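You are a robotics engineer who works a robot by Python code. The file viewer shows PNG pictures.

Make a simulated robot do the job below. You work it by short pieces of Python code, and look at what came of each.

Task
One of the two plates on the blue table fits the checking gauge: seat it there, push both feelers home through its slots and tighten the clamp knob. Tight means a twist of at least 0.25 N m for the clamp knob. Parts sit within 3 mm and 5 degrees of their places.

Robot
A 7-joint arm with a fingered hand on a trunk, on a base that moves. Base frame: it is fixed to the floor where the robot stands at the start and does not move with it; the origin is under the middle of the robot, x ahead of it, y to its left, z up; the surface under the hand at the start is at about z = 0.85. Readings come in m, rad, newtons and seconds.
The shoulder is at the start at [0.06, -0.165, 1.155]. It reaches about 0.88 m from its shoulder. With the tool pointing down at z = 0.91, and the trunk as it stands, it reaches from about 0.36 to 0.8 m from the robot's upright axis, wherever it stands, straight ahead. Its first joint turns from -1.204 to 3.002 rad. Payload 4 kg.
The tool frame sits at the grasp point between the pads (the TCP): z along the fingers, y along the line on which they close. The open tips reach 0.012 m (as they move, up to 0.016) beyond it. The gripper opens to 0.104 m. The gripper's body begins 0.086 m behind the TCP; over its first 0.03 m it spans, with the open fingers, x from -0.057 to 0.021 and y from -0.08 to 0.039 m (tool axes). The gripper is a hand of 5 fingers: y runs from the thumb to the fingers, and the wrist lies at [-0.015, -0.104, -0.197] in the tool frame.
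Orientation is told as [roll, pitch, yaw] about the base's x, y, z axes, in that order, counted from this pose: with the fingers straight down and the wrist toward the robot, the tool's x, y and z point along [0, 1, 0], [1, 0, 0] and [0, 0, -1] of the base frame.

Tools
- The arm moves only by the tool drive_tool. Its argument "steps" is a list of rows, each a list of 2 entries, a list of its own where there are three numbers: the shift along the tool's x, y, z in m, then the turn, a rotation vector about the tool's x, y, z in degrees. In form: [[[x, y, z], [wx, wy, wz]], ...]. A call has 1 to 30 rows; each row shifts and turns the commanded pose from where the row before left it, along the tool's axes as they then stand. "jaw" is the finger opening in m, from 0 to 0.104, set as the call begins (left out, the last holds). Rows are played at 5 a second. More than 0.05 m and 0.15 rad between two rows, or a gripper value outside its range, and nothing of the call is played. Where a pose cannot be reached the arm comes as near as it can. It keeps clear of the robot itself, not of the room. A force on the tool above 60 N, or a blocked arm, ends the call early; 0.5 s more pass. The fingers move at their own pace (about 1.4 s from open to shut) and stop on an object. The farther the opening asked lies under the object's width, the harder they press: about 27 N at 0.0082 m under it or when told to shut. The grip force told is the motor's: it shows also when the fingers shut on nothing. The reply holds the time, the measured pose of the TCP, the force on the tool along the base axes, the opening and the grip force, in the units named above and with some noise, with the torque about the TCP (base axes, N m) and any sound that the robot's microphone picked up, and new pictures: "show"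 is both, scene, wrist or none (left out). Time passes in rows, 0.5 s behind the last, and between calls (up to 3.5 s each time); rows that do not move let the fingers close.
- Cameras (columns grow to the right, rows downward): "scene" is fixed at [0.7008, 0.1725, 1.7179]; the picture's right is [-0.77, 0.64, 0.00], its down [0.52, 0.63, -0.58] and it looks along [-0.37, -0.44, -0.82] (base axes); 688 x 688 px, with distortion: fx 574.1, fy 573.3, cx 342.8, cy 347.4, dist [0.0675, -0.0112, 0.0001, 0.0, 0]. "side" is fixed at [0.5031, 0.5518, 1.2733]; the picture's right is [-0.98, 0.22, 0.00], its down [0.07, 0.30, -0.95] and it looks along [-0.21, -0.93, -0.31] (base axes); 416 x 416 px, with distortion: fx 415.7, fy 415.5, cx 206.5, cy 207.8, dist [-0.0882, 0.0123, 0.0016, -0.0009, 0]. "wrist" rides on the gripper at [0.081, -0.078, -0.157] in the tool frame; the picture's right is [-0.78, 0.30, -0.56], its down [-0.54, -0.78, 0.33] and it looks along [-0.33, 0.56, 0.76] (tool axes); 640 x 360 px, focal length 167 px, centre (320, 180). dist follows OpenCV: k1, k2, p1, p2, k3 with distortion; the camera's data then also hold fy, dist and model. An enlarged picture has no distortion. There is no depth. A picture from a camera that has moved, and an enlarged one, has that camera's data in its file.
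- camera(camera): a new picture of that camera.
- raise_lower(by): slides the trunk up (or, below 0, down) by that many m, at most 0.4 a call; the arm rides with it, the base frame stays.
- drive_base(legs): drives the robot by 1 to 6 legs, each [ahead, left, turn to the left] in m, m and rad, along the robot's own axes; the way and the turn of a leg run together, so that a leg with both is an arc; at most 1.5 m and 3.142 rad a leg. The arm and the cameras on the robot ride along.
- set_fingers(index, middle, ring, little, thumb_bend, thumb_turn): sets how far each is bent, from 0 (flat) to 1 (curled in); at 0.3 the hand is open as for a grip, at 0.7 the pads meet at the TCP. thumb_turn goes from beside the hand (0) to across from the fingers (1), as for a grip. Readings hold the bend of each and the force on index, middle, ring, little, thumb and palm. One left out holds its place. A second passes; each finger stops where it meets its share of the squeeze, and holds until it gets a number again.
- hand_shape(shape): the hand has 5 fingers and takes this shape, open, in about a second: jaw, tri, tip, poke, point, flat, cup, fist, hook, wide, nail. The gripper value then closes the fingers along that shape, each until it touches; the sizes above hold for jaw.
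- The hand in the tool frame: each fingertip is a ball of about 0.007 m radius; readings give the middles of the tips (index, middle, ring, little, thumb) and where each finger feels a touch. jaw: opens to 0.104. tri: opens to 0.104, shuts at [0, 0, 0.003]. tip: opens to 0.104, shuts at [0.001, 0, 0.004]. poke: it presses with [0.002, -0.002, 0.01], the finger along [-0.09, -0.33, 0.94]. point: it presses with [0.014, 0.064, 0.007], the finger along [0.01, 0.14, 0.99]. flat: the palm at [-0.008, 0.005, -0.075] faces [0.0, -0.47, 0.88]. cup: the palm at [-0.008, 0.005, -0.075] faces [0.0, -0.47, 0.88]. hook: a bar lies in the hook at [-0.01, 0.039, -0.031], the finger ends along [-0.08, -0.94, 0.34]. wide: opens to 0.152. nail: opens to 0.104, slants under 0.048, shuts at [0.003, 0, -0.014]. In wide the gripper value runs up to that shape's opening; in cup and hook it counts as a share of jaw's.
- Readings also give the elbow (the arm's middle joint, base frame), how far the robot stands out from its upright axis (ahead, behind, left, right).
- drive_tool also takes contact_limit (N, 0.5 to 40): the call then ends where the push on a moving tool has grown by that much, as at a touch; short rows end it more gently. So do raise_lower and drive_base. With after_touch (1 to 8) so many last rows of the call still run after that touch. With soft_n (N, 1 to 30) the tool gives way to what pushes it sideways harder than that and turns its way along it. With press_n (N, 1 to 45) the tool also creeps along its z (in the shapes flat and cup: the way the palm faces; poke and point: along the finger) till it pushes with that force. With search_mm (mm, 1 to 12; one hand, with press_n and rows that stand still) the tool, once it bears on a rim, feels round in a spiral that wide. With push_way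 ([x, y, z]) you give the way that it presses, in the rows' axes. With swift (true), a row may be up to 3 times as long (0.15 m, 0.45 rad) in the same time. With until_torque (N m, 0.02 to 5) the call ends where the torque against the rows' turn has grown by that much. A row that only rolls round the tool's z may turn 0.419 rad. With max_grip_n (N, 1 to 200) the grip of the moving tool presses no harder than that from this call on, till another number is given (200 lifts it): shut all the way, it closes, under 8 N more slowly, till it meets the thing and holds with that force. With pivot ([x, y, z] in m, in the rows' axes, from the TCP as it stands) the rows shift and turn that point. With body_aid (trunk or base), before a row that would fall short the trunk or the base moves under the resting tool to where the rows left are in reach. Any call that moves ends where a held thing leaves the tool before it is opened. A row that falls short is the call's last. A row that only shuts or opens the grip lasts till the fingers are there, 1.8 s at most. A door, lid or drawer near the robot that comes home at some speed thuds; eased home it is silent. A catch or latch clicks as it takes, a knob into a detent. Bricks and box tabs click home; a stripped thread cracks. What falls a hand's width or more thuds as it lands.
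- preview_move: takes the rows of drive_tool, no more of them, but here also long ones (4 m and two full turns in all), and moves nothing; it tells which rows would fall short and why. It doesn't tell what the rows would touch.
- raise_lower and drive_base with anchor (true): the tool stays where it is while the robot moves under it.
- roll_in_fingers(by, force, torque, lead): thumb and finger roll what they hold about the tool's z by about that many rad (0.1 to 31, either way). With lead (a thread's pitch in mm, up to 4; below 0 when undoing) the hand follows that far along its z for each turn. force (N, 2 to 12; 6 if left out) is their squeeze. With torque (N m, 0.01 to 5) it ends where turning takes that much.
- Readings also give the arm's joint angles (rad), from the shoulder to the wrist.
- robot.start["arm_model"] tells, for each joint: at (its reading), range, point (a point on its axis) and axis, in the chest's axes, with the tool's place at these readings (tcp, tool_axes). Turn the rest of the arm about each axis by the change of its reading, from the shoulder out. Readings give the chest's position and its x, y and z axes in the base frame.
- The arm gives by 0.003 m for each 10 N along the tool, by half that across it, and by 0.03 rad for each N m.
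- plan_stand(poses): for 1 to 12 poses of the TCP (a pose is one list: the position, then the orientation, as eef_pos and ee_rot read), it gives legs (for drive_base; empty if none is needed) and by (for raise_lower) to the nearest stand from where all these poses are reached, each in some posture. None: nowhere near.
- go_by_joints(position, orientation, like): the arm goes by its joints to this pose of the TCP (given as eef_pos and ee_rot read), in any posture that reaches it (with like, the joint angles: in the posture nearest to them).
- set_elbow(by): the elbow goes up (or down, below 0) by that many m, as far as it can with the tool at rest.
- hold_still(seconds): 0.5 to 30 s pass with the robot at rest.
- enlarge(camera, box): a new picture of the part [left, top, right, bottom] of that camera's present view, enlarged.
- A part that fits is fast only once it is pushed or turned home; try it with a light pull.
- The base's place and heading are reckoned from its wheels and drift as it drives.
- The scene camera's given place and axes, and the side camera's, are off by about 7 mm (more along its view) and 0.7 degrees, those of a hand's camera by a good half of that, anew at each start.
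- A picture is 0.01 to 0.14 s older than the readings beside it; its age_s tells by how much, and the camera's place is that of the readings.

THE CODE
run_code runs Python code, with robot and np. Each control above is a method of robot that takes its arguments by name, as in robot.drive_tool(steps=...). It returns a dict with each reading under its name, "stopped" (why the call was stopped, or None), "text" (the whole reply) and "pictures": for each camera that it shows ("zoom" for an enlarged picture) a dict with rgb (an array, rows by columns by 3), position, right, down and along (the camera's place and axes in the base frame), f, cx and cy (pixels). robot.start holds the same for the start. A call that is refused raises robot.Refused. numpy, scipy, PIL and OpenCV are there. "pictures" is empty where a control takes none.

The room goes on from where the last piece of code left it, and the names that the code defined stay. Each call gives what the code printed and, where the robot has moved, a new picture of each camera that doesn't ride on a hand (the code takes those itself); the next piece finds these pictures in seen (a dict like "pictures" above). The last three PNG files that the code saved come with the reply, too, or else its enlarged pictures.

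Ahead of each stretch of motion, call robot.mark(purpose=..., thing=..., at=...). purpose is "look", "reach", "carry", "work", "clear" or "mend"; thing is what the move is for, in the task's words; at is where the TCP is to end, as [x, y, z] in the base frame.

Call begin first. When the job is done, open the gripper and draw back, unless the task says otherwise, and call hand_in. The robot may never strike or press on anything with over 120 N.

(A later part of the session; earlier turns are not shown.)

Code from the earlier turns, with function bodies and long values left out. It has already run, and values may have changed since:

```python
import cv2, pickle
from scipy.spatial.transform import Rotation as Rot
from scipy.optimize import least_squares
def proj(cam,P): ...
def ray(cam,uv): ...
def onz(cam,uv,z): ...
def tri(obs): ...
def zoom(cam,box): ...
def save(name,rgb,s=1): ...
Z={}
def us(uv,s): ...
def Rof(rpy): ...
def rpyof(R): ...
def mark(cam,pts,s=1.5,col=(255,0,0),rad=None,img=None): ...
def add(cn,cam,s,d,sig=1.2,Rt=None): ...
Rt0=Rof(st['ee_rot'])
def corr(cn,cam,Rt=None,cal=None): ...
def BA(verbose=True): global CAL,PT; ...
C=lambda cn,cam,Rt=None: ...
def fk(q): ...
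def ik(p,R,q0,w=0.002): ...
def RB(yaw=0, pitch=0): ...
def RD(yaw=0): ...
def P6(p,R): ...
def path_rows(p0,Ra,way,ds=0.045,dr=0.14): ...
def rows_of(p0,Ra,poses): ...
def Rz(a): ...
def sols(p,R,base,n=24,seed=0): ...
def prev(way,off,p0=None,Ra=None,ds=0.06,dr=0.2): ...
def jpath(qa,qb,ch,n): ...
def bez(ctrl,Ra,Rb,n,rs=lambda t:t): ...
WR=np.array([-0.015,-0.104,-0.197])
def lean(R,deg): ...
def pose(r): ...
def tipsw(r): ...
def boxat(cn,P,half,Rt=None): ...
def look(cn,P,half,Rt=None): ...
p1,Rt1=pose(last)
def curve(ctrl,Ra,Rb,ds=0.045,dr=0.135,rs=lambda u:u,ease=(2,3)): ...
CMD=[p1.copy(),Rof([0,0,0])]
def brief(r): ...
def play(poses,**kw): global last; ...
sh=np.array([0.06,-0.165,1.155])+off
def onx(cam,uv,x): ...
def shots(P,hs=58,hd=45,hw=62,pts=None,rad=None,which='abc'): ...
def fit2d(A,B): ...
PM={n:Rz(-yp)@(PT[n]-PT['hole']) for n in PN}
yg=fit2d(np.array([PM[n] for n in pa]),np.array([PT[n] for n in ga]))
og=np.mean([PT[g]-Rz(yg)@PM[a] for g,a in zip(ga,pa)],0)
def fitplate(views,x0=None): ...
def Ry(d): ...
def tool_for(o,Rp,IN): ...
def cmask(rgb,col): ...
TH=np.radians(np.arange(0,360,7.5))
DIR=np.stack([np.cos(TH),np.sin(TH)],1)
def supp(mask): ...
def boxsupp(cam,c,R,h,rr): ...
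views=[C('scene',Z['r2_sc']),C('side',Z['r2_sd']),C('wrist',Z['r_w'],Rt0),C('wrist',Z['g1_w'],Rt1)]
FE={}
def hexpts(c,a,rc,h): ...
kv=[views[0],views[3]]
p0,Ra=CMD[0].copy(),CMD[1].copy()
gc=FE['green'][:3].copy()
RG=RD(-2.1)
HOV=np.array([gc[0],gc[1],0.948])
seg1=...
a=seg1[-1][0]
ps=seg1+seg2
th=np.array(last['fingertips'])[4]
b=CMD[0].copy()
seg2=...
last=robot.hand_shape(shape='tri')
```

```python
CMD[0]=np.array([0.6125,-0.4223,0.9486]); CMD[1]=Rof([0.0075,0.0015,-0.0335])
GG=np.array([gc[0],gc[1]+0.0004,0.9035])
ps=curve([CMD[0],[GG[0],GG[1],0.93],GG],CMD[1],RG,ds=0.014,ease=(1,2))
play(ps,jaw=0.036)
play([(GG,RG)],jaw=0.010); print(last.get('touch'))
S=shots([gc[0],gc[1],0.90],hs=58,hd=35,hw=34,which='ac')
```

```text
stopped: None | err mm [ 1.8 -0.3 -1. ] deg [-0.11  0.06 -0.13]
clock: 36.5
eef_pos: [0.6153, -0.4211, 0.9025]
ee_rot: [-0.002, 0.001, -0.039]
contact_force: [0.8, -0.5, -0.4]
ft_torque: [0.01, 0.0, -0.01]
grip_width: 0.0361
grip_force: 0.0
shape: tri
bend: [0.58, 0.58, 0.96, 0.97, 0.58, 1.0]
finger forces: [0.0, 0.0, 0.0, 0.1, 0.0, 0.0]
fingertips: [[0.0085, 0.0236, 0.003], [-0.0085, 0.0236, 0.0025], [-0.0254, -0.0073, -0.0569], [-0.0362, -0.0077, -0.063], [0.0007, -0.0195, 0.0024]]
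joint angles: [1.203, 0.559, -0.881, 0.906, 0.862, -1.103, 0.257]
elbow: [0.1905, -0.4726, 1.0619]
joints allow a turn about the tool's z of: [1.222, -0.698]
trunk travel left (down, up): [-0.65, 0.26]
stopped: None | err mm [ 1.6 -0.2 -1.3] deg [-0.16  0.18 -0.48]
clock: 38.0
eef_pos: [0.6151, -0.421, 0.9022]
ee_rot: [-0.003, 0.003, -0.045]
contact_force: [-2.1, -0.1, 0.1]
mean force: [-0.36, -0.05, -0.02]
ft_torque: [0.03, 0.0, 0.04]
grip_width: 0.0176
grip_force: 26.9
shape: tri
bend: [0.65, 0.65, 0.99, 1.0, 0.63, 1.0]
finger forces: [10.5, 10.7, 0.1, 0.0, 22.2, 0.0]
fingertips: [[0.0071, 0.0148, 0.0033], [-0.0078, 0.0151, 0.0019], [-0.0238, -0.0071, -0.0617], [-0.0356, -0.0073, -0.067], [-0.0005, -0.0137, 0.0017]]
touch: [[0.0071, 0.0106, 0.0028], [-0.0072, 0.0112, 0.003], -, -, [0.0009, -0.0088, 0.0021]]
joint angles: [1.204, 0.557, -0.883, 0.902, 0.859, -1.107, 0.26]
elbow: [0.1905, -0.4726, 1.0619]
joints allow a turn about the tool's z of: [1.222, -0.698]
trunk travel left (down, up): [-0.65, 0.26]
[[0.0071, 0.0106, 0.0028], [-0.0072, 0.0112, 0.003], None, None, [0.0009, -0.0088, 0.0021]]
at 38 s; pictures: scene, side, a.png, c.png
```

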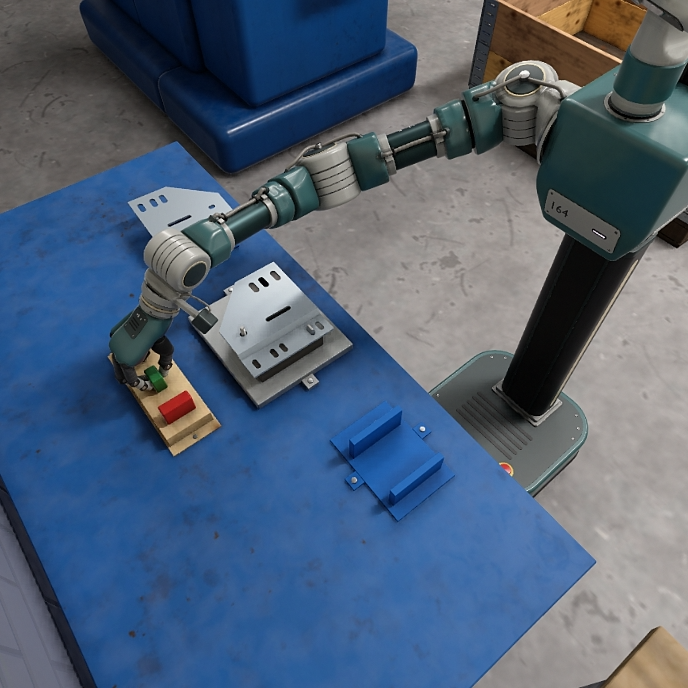

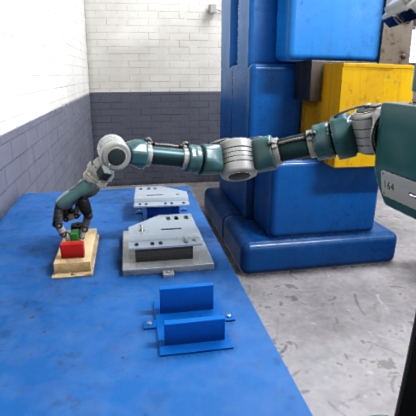

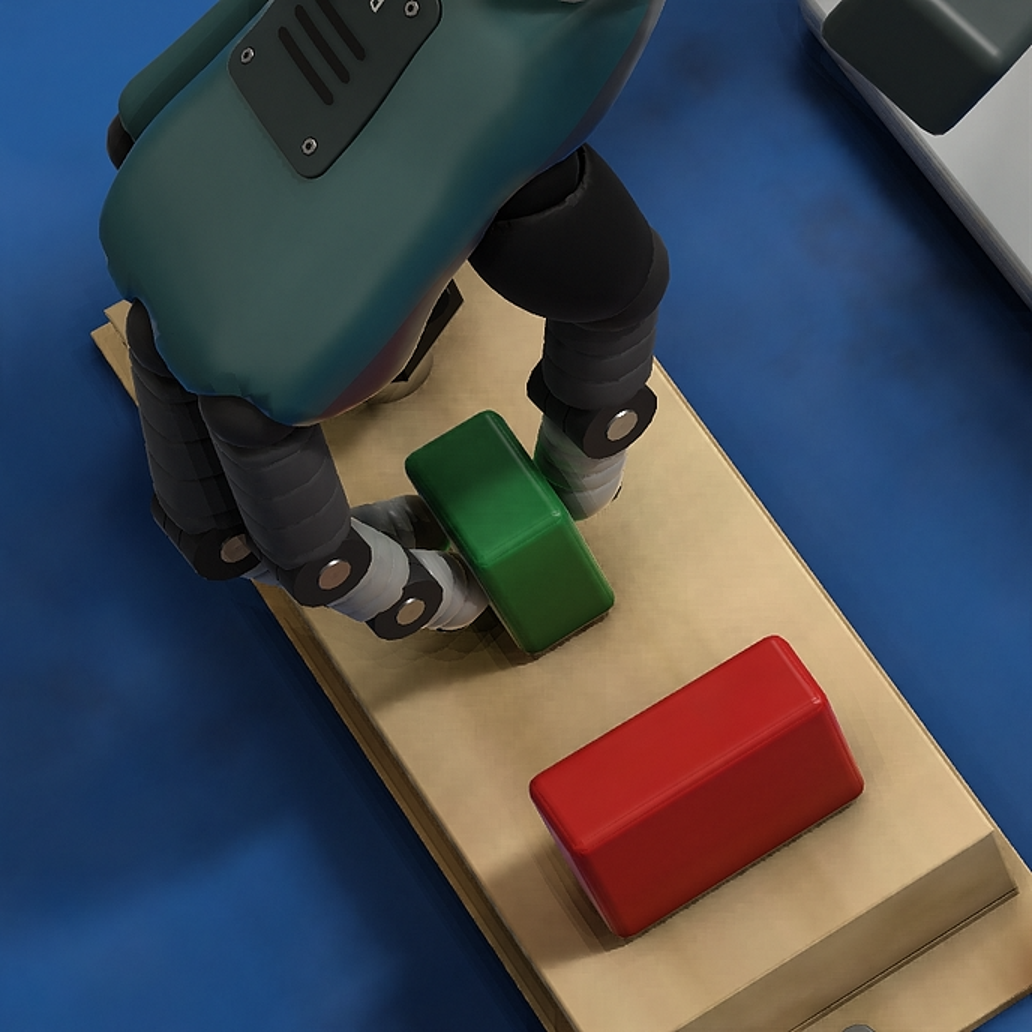

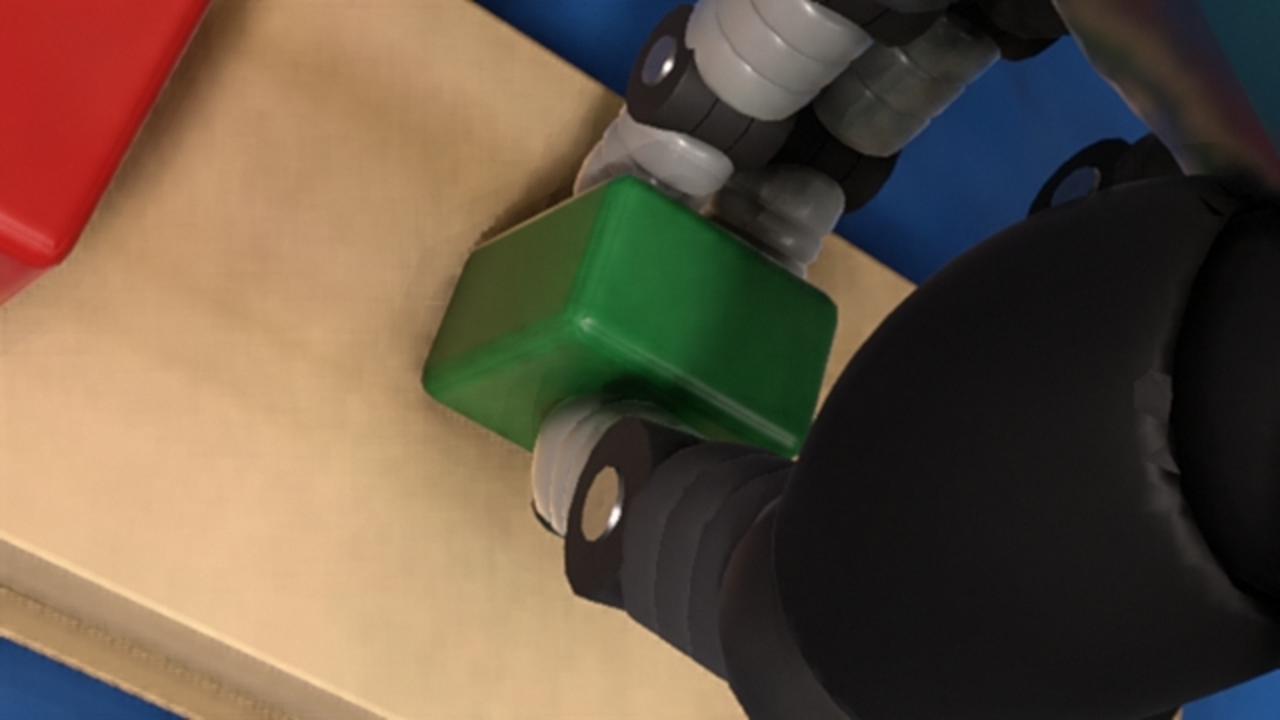

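```python
SG=og+Rz(yg)@PM['s2']; SR=og+Rz(yg)@PM['pL']; print(SG,SR)
p0=CMD[0].copy()
up=[(p0+[0,0,z],RG) for z in (0.004,0.012,0.024,0.040)]
HG=np.array([SG[0]-0.0015,SG[1]+0.0005,0.978])
ps=up+curve([up[-1][0],up[-1][0]+[0,0,0.07],[0.50,-0.45,1.0],[HG[0],HG[1],1.02],HG],RG,RG,ds=0.035,ease=(1,3))
print([np.round(p,3).tolist() for p,R in ps])
pv=robot.preview_move(steps=rows_of(CMD[0],CMD[1],ps+[(HG-[0,0,0.04],RG)]))['text']; print(pv)
if pv.startswith('every'):
    robot.mark(purpose='carry',thing='green feeler',at=[SG[0],SG[1],0.938])
    play(ps+[ps[-1]]); print(last.get('touch'))
    S=shots([SG[0],SG[1],0.945],hs=57,hd=35,hw=34)
```

```text
[ 0.3614 -0.4682  0.914 ] [ 0.3843 -0.3908  0.914 ]
[[0.613, -0.421, 0.908], [0.613, -0.421, 0.916], [0.613, -0.421, 0.928], [0.613, -0.421, 0.944], [0.611, -0.421, 0.96], [0.589, -0.427, 0.983], [0.559, -0.433, 0.994], [0.528, -0.44, 1.0], [0.495, -0.446, 1.003], [0.463, -0.452, 1.005], [0.431, -0.457, 1.004], [0.399, -0.462, 1.001], [0.375, -0.466, 0.995], [0.362, -0.467, 0.986], [0.36, -0.468, 0.978]]
every row is in reach
fingertips at the last pose, as now bent (base frame): [[0.376, -0.46, 0.934], [0.375, -0.475, 0.934], [0.352, -0.491, 0.998], [0.352, -0.502, 1.004], [0.346, -0.466, 0.935]]
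stopped: None | err mm [ 0.5  1.8 -0.2] deg [-0.16  0.18 -0.48]
clock: 41.4
eef_pos: [0.3604, -0.4659, 0.9778]
ee_rot: [-0.003, 0.003, -0.045]
contact_force: [0.2, -0.3, -0.9]
ft_torque: [0.02, -0.01, 0.03]
grip_width: 0.0168
grip_force: 22.0
shape: tri
bend: [0.65, 0.65, 1.0, 1.0, 0.63, 1.0]
finger forces: [9.4, 9.1, 0.0, 0.0, 18.4, 0.0]
fingertips: [[0.0091, 0.0148, 0.0028], [-0.0078, 0.0151, 0.0019], [-0.025, -0.0048, -0.065], [-0.0365, -0.0056, -0.07], [-0.0005, -0.0137, 0.0017]]
touch: [[0.009, 0.0102, 0.003], [-0.0085, 0.0105, 0.0028], -, -, [-0.0001, -0.0083, 0.0021]]
joint angles: [0.902, 1.361, -0.756, 2.032, 1.124, -1.258, 0.677]
elbow: [-0.0163, -0.635, 1.1132]
joints allow a turn about the tool's z of: [2.443, -3.316]
trunk travel left (down, up): [-0.65, 0.26]
[[0.009, 0.0102, 0.003], [-0.0085, 0.0105, 0.0028], None, None, [-0.0001, -0.0083, 0.0021]]
at 41 s; pictures: scene, side, a.png, b.png, c.png
```

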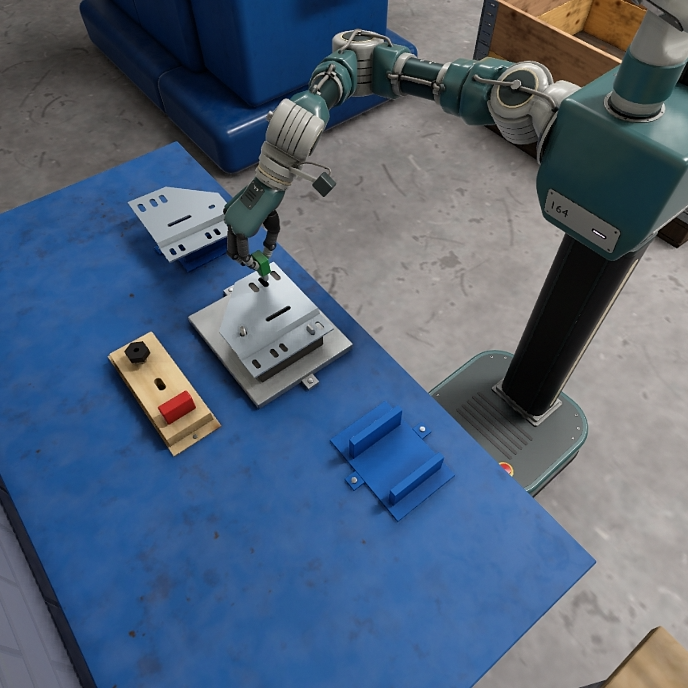

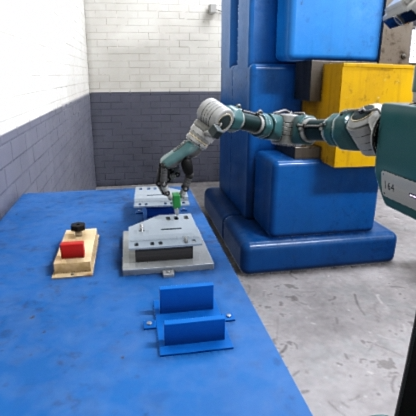

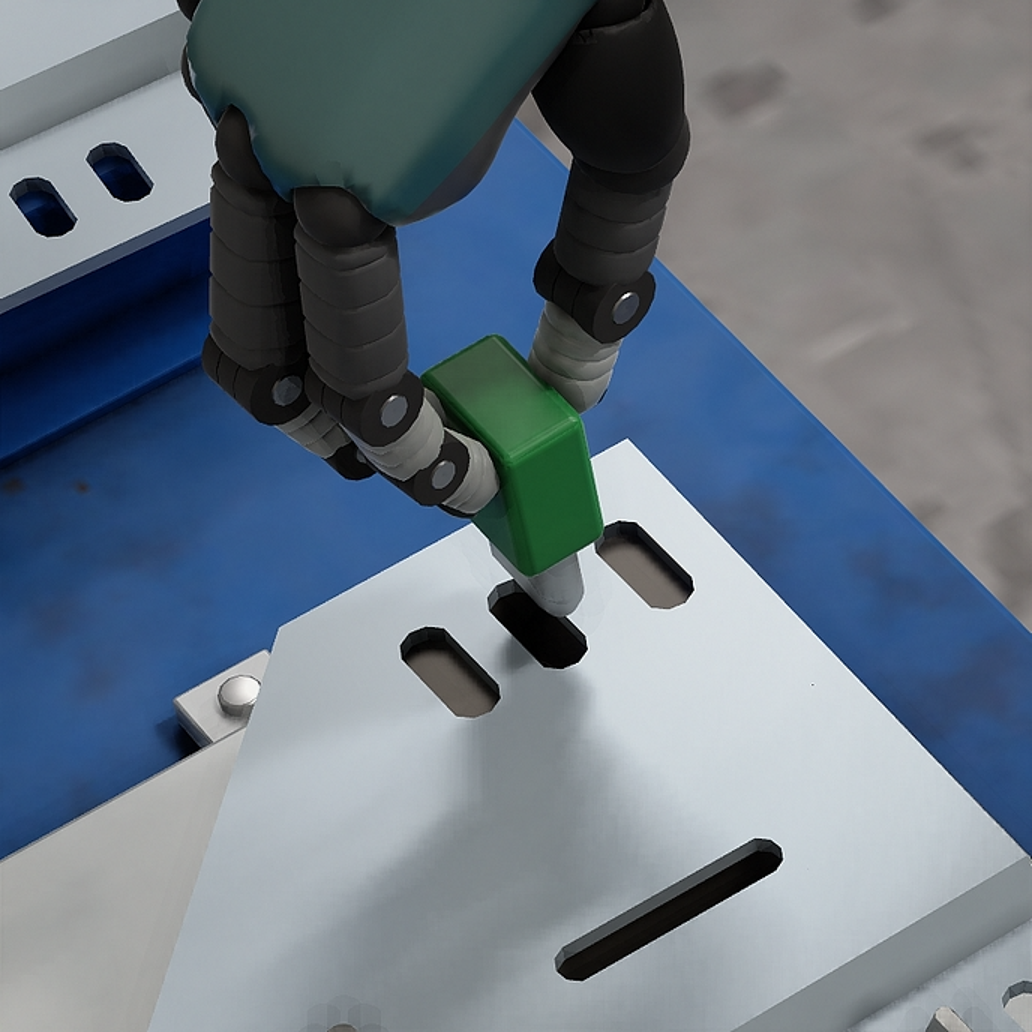

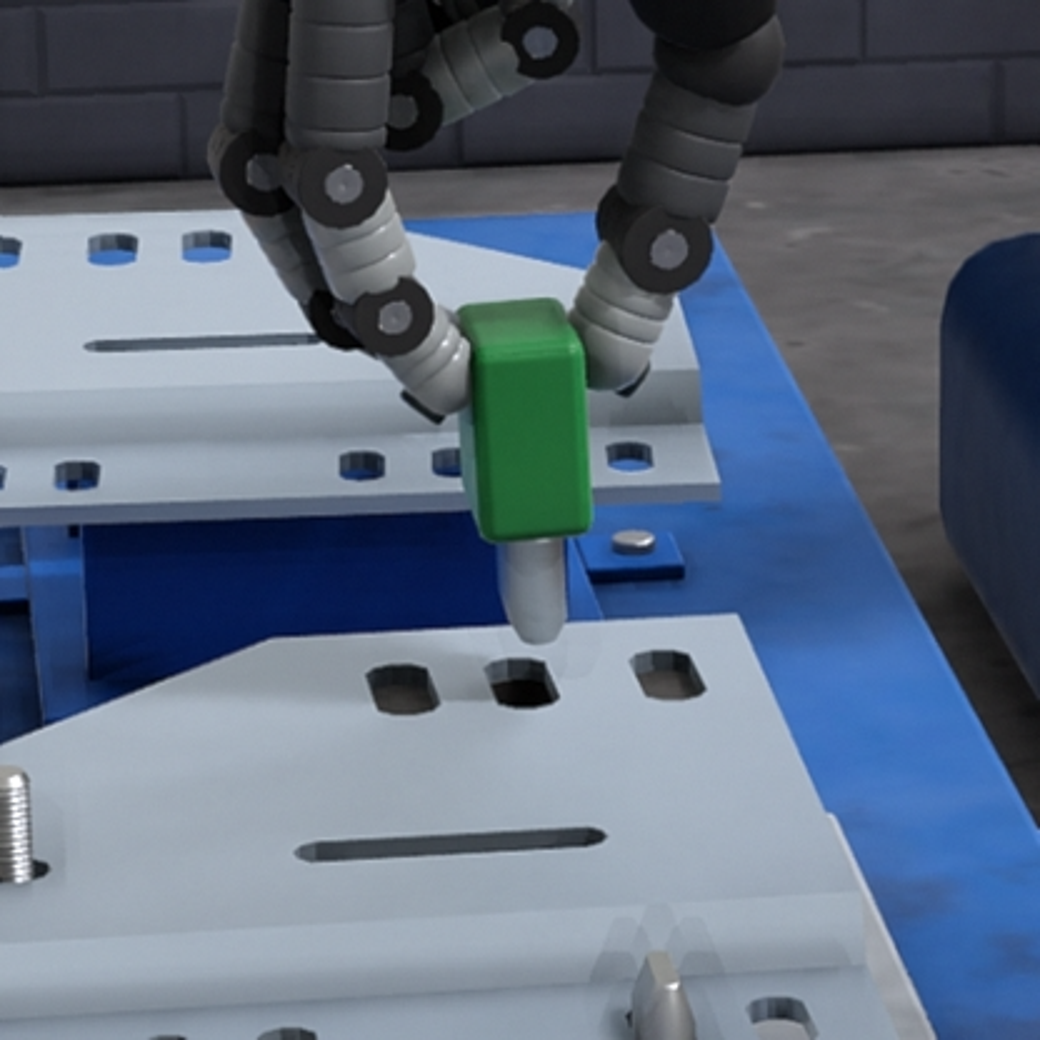

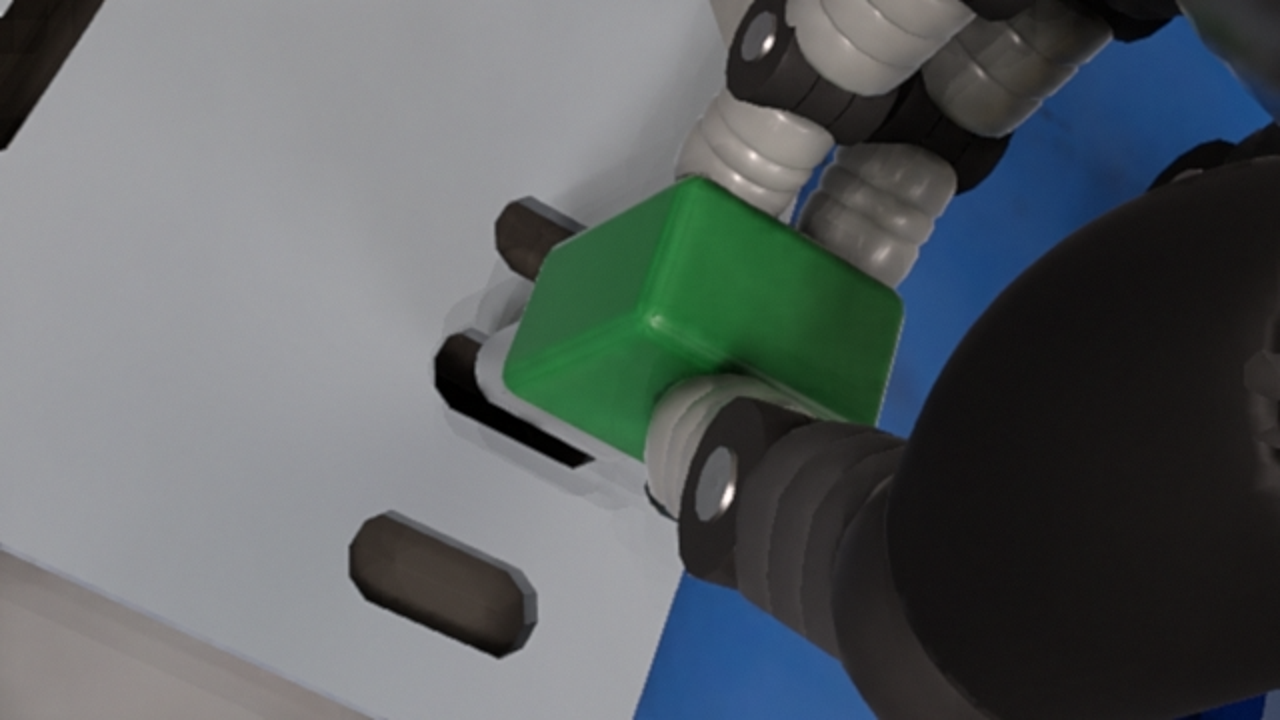

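```python
def fitbox(S,col,x0,excl={},wts={'scene':1,'side':1.5,'wrist':0.5}):
    h=FE[col][4:7]; rr=FE[col][7]; sp={cn:supp(cmask(S[cn]['rgb'],col)) for cn in wts}
    def f(x,parts=False):
        R=Rot.from_rotvec(x[3:6]).as_matrix(); r={}
        for cn in wts:
            c=x[:3]+(x[6:9] if cn=='wrist' else 0)
            e=boxsupp(S[cn],c,R,h,rr)-sp[cn]; w=np.ones(len(TH))
            for a,b in excl.get(cn,[]): w[((np.degrees(TH)-a)%360)<=((b-a)%360)]=0
            r[cn]=e*w*wts[cn]
        if parts: return r
        return np.concatenate(list(r.values())+[x[6:9]/0.001])
    s=least_squares(f,np.r_[x0,0,0,0],x_scale=0.001,loss='cauchy',f_scale=1.0)
    s=least_squares(f,s.x,x_scale=0.001,loss='cauchy',f_scale=0.7)
    x=s.x; R=Rot.from_rotvec(x[3:6]).as_matrix()
    print('centre',x[:3],'euler',Rot.from_matrix(R).as_euler('xyz',degrees=True),'wrist off',x[6:9]*1000,{k:round(float(np.sqrt(np.mean(v**2))),2) for k,v in f(x,True).items()})
    return x[:3],R
def wire(cam,c,R,h,s,extra=None):
    V=np.array([[i,j,k] for i in(-1,1) for j in(-1,1) for k in(-1,1)]); uv=(proj(cam,V*h@R.T+c)+.5)*s-.5
    im=mark(cam,extra,s) if extra is not None else mark(cam,c,s)
    for i in range(8):
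        for j in range(i):
            if np.abs(V[i]-V[j]).sum()==2: cv2.line(im,tuple((uv[i]*16).astype(int).tolist()),tuple((uv[j]*16).astype(int).tolist()),(255,255,0),1,cv2.LINE_AA,4)
    return im
c,Rf=fitbox(S,'green',np.r_[SG[0],SG[1],0.971,0,0,-0.04],excl={'scene':[(110,200)],'wrist':[(0,110)]})
tip=c+Rf@[0,0,-0.018-0.023]; print('tip',tip,'slot',SG)
ex=np.array([tip+Rf@[0,d,0] for d in(-0.007,0,0.007)]+[SG+Rz(yg)@[0,d,0] for d in (-0.012,0,0.012)])
for f_,cn,s in (('a','scene',1.5),('b','side',2.5),('c','wrist',2)): save(f_+'.png',wire(S[cn],c,Rf,FE['green'][4:7],s,ex))
```

```text
centre [ 0.3602 -0.4671  0.9629] euler [ 3.7734  0.7224 -1.3587] wrist off [-0.2565  1.0664  0.5482] {'scene': 0.32, 'side': 1.55, 'wrist': 0.91}
tip [ 0.3597 -0.4644  0.922 ] slot [ 0.3614 -0.4682  0.914 ]
at 41 s; pictures: a.png, b.png, c.png
```

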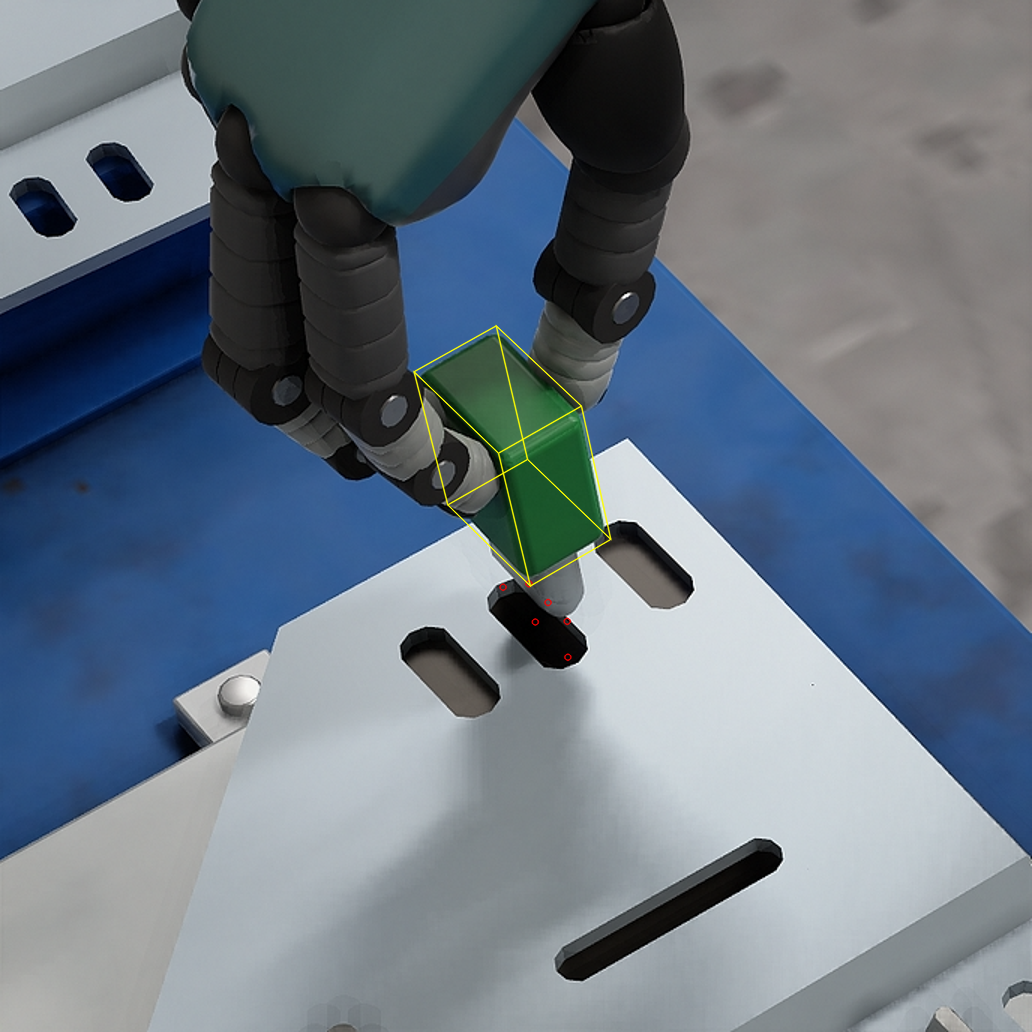

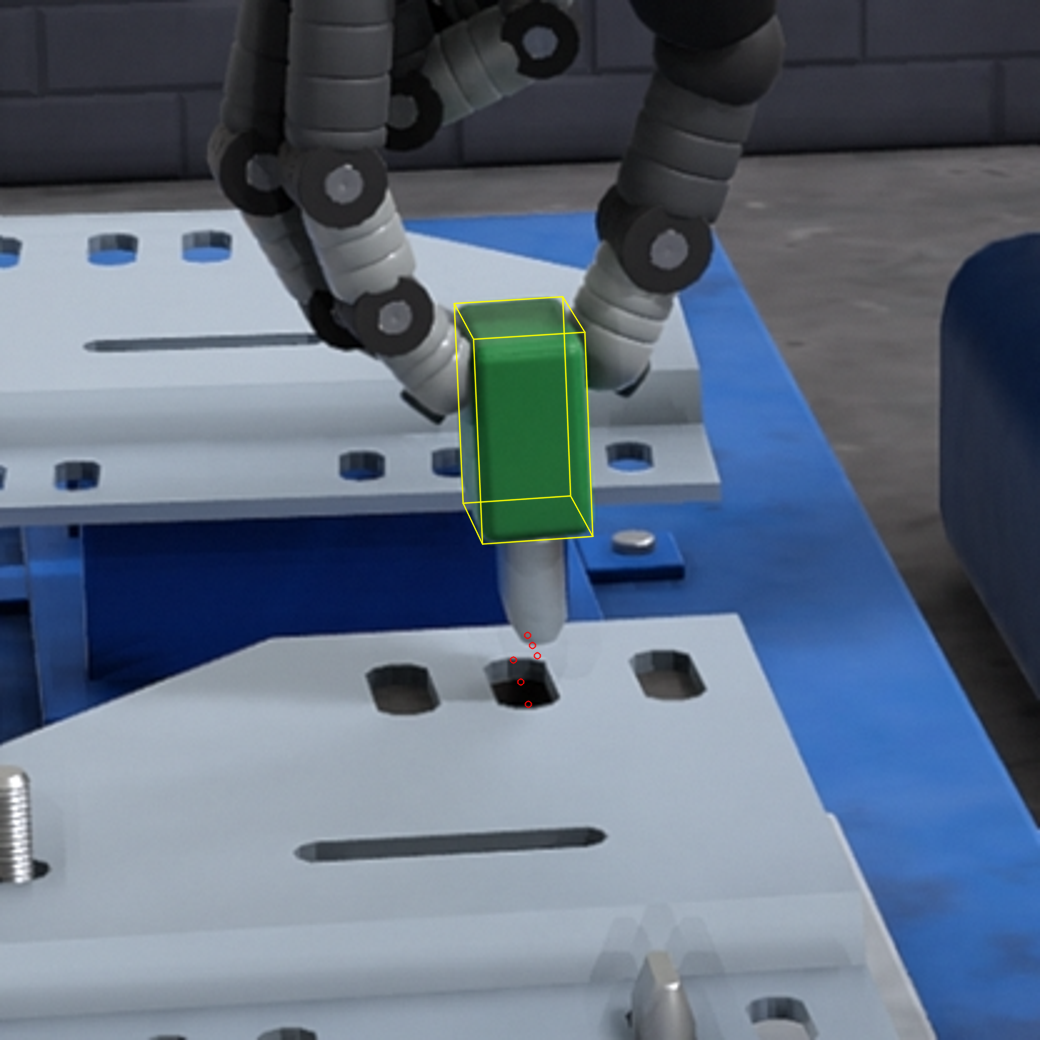

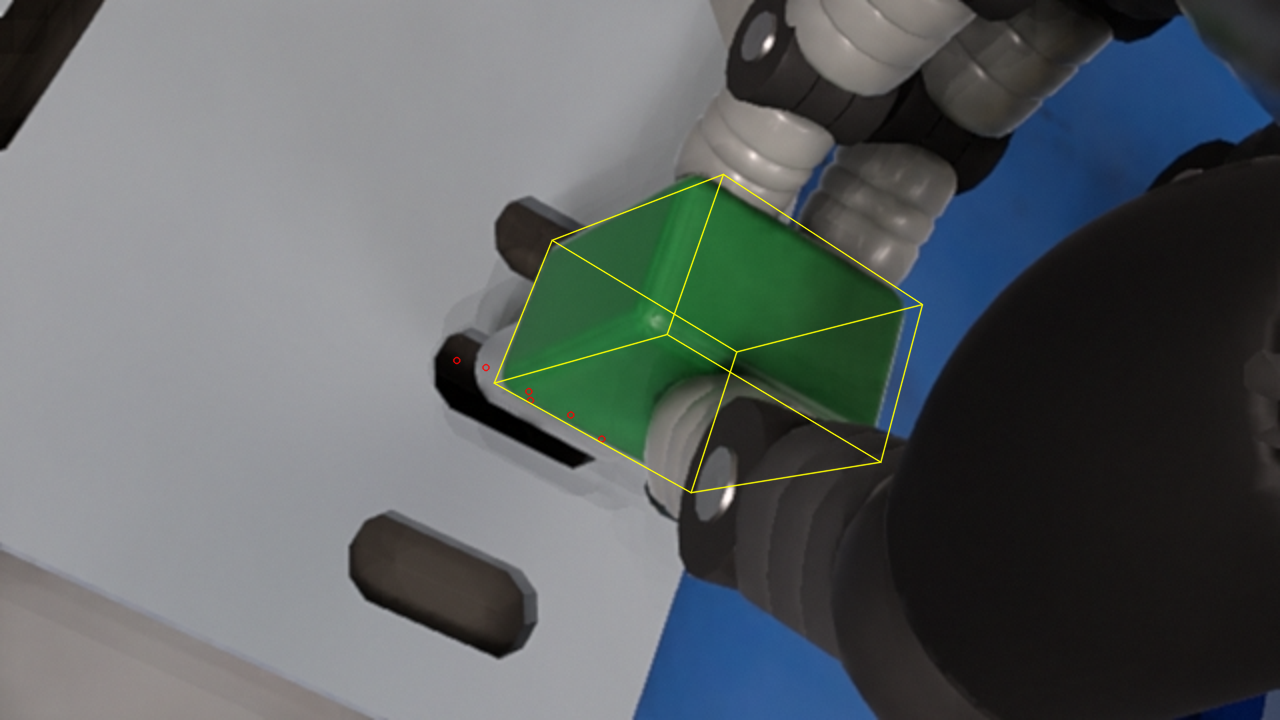

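```python
def cmask(rgb,col):
    a=cv2.GaussianBlur(rgb.astype(np.float32),(0,0),0.6); r,g,b=a[...,0],a[...,1],a[...,2]
    if col=='red': m=(r-np.maximum(g,b)>0.22*r+6)&(g<0.62*r)&(np.abs(g-b)<0.12*r+6)
    if col=='green': m=(g-np.maximum(r,b)>0.10*g+3)&(g-r>0.18*g)
    m=cv2.morphologyEx(m.astype(np.uint8),cv2.MORPH_OPEN,np.ones((3,3),np.uint8))
    n,lab,stt,_=cv2.connectedComponentsWithStats(m); k=1+np.argmax(stt[1:,4]); return lab==k
c,Rf=fitbox(S,'green',np.r_[SG[0],SG[1],0.966,0,0,-0.04],excl={'scene':[(110,200)],'wrist':[(0,110)],'side':[(130,185)]})
tip=c+Rf@[0,0,-0.018-0.021]; print('tip',tip,'slot',SG)
ex=np.array([tip+Rf@[0,d,0] for d in(-0.007,0,0.007)]+[SG+Rz(yg)@[0,d,0] for d in (-0.012,0,0.012)])
def showfit(S,col,c,Rf,ex):
    for f_,cn,s in (('a','scene',1.5),('b','side',2.5),('c','wrist',2)):
        im=wire(S[cn],c,Rf,FE[col][4:7],s,ex)
        m=cv2.resize(cmask(S[cn]['rgb'],col).astype(np.uint8),im.shape[1::-1],interpolation=cv2.INTER_NEAREST)
        cs,_=cv2.findContours(m,cv2.RETR_EXTERNAL,cv2.CHAIN_APPROX_NONE); cv2.drawContours(im,cs,-1,(255,0,255),1)
        save(f_+'.png',im)
showfit(S,'green',c,Rf,ex)
```

```text
centre [ 0.3602 -0.4671  0.9629] euler [ 3.8948  0.3297 -1.0703] wrist off [-0.1831  1.0463  0.5675] {'scene': 0.31, 'side': 0.82, 'wrist': 1.02}
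tip [ 0.36   -0.4644  0.924 ] slot [ 0.3614 -0.4682  0.914 ]
at 41 s; pictures: a.png, b.png, c.png
```

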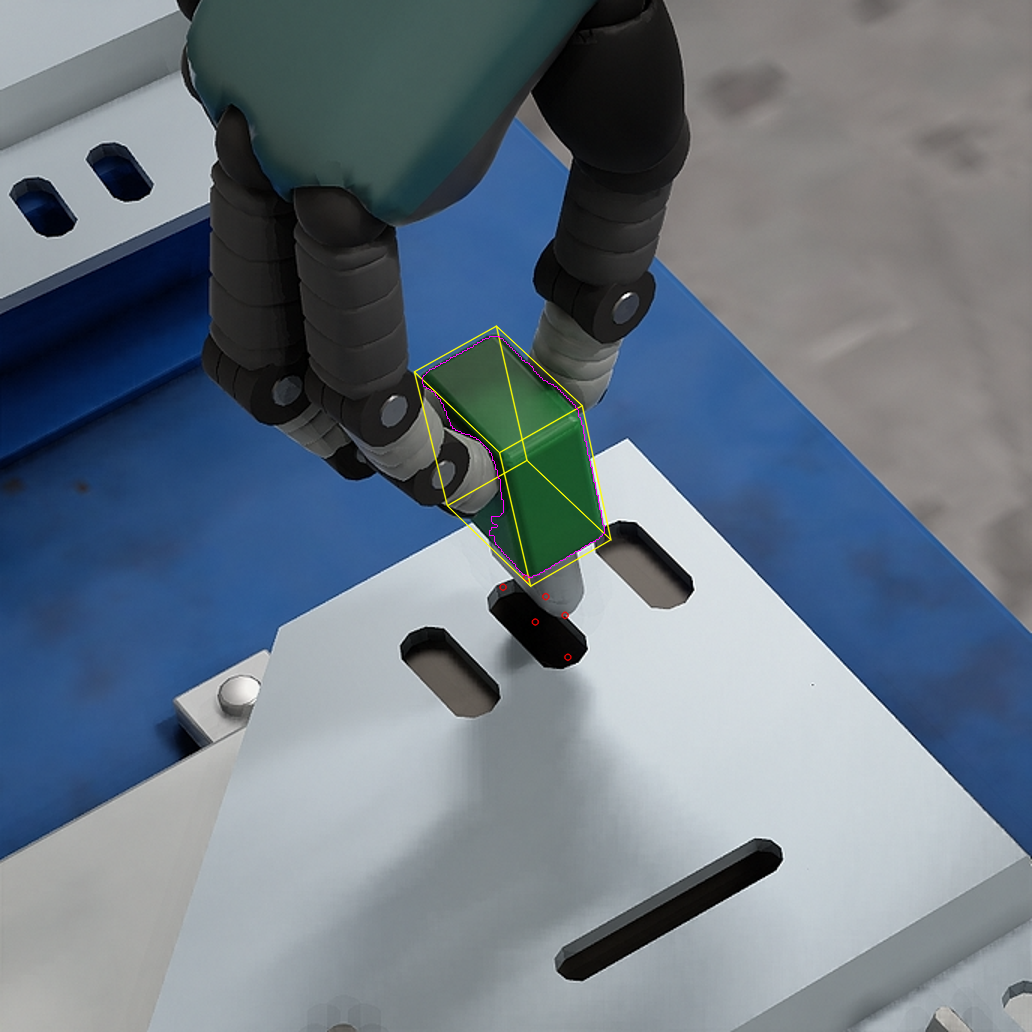

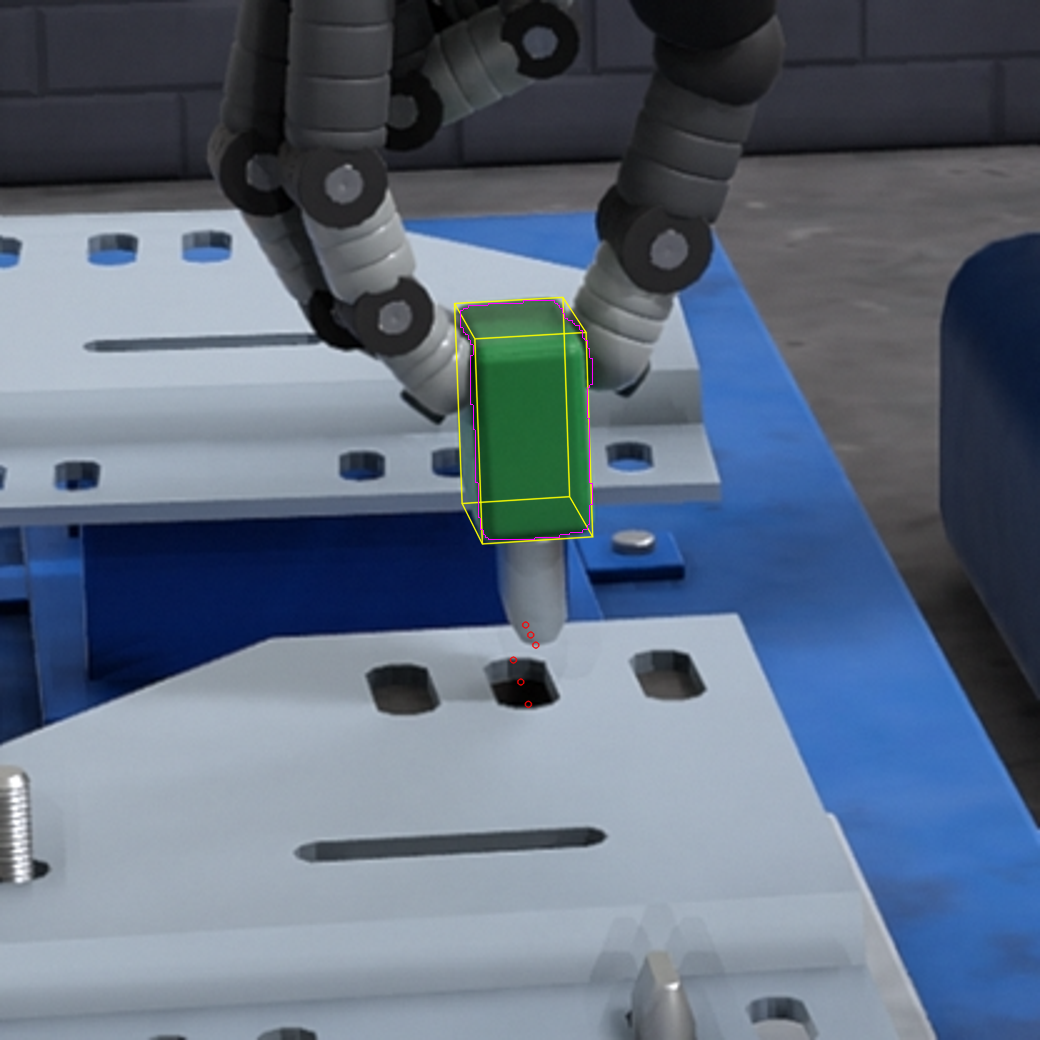

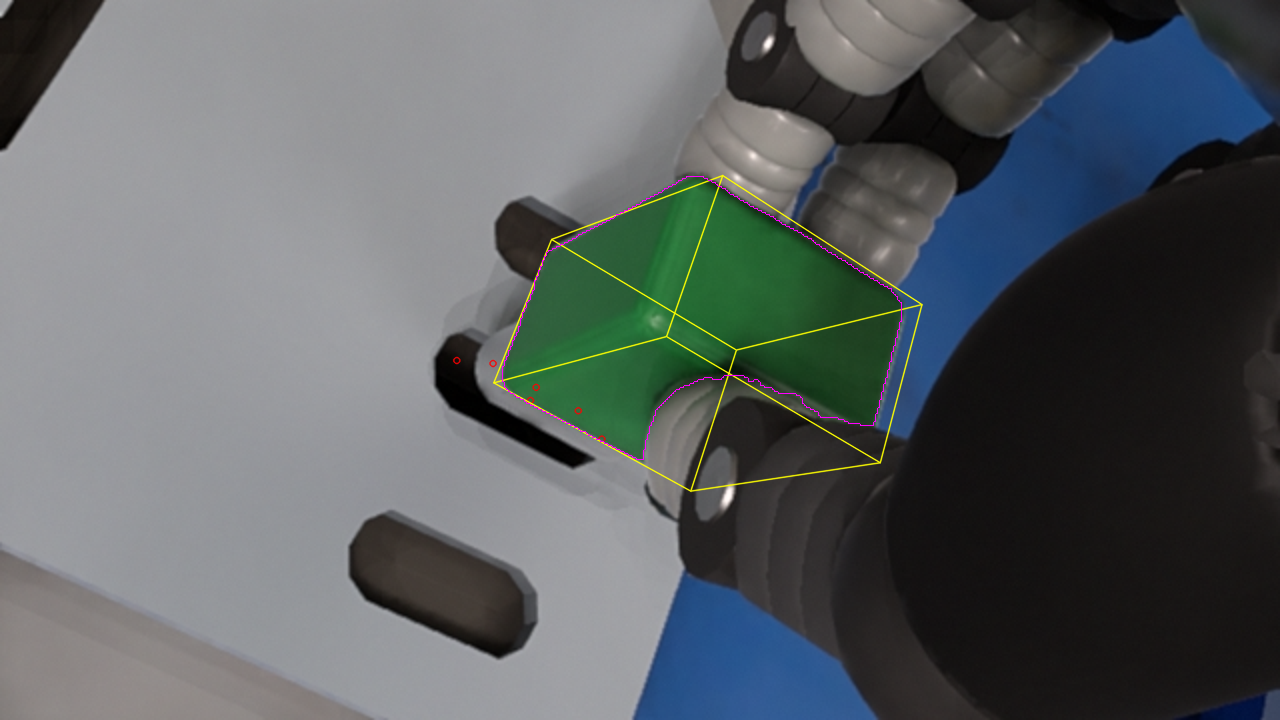

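```python
s1w=og+Rz(yg)@PM['s1']
dw=onz(S['wrist'],us((443,584),2),0.914)-s1w; print('wrist sees s1 off by',dw*1000)
S['wrist']['position']=S['wrist']['position']-dw
def fitbox(S,col,x0,excl={},wts={'scene':1,'side':1.2,'wrist':0.8},so=(0.0003,0.0003,0.0007)):
    h=FE[col][4:7]; rr=FE[col][7]; sp={cn:supp(cmask(S[cn]['rgb'],col)) for cn in wts}
    def f(x,parts=False):
        R=Rot.from_rotvec(x[3:6]).as_matrix(); r={}
        for cn in wts:
            c=x[:3]+(x[6:9] if cn=='wrist' else 0)
            e=boxsupp(S[cn],c,R,h,rr)-sp[cn]; w=np.ones(len(TH))
            for a,b in excl.get(cn,[]): w[((np.degrees(TH)-a)%360)<=((b-a)%360)]=0
            r[cn]=e*w*wts[cn]
        if parts: return r
        return np.concatenate(list(r.values())+[x[6:9]/np.array(so)])
    s=least_squares(f,np.r_[x0,0,0,0],x_scale=0.001,loss='soft_l1',f_scale=1.0)
    x=s.x; R=Rot.from_rotvec(x[3:6]).as_matrix()
    print('centre',x[:3],'euler',Rot.from_matrix(R).as_euler('xyz',degrees=True),'wrist off',x[6:9]*1000,{k:round(float(np.sqrt(np.mean(v**2))),2) for k,v in f(x,True).items()})
    return x[:3],R
c,Rf=fitbox(S,'green',np.r_[SG[0],SG[1],0.966,0,0,-0.04],excl={'scene':[(110,200)],'wrist':[(0,110)],'side':[(130,185)]})
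tip=c+Rf@[0,0,-0.018-0.020]; print('tip',tip,'slot',SG)
ex=np.array([tip+Rf@[0,d,0] for d in(-0.007,0,0.007)]+[SG+Rz(yg)@[0,d,0] for d in (-0.0125,0,0.0125)])
showfit(S,'green',c,Rf,ex)
```

```text
wrist sees s1 off by [-0.4966  1.3556  0.    ]
centre [ 0.3601 -0.4671  0.9629] euler [ 2.5956  1.0079 -0.7273] wrist off [0.1365 0.1727 1.0994] {'scene': 0.32, 'side': 0.93, 'wrist': 1.09}
tip [ 0.3595 -0.4653  0.9249] slot [ 0.3614 -0.4682  0.914 ]
at 41 s; pictures: a.png, b.png, c.png
```

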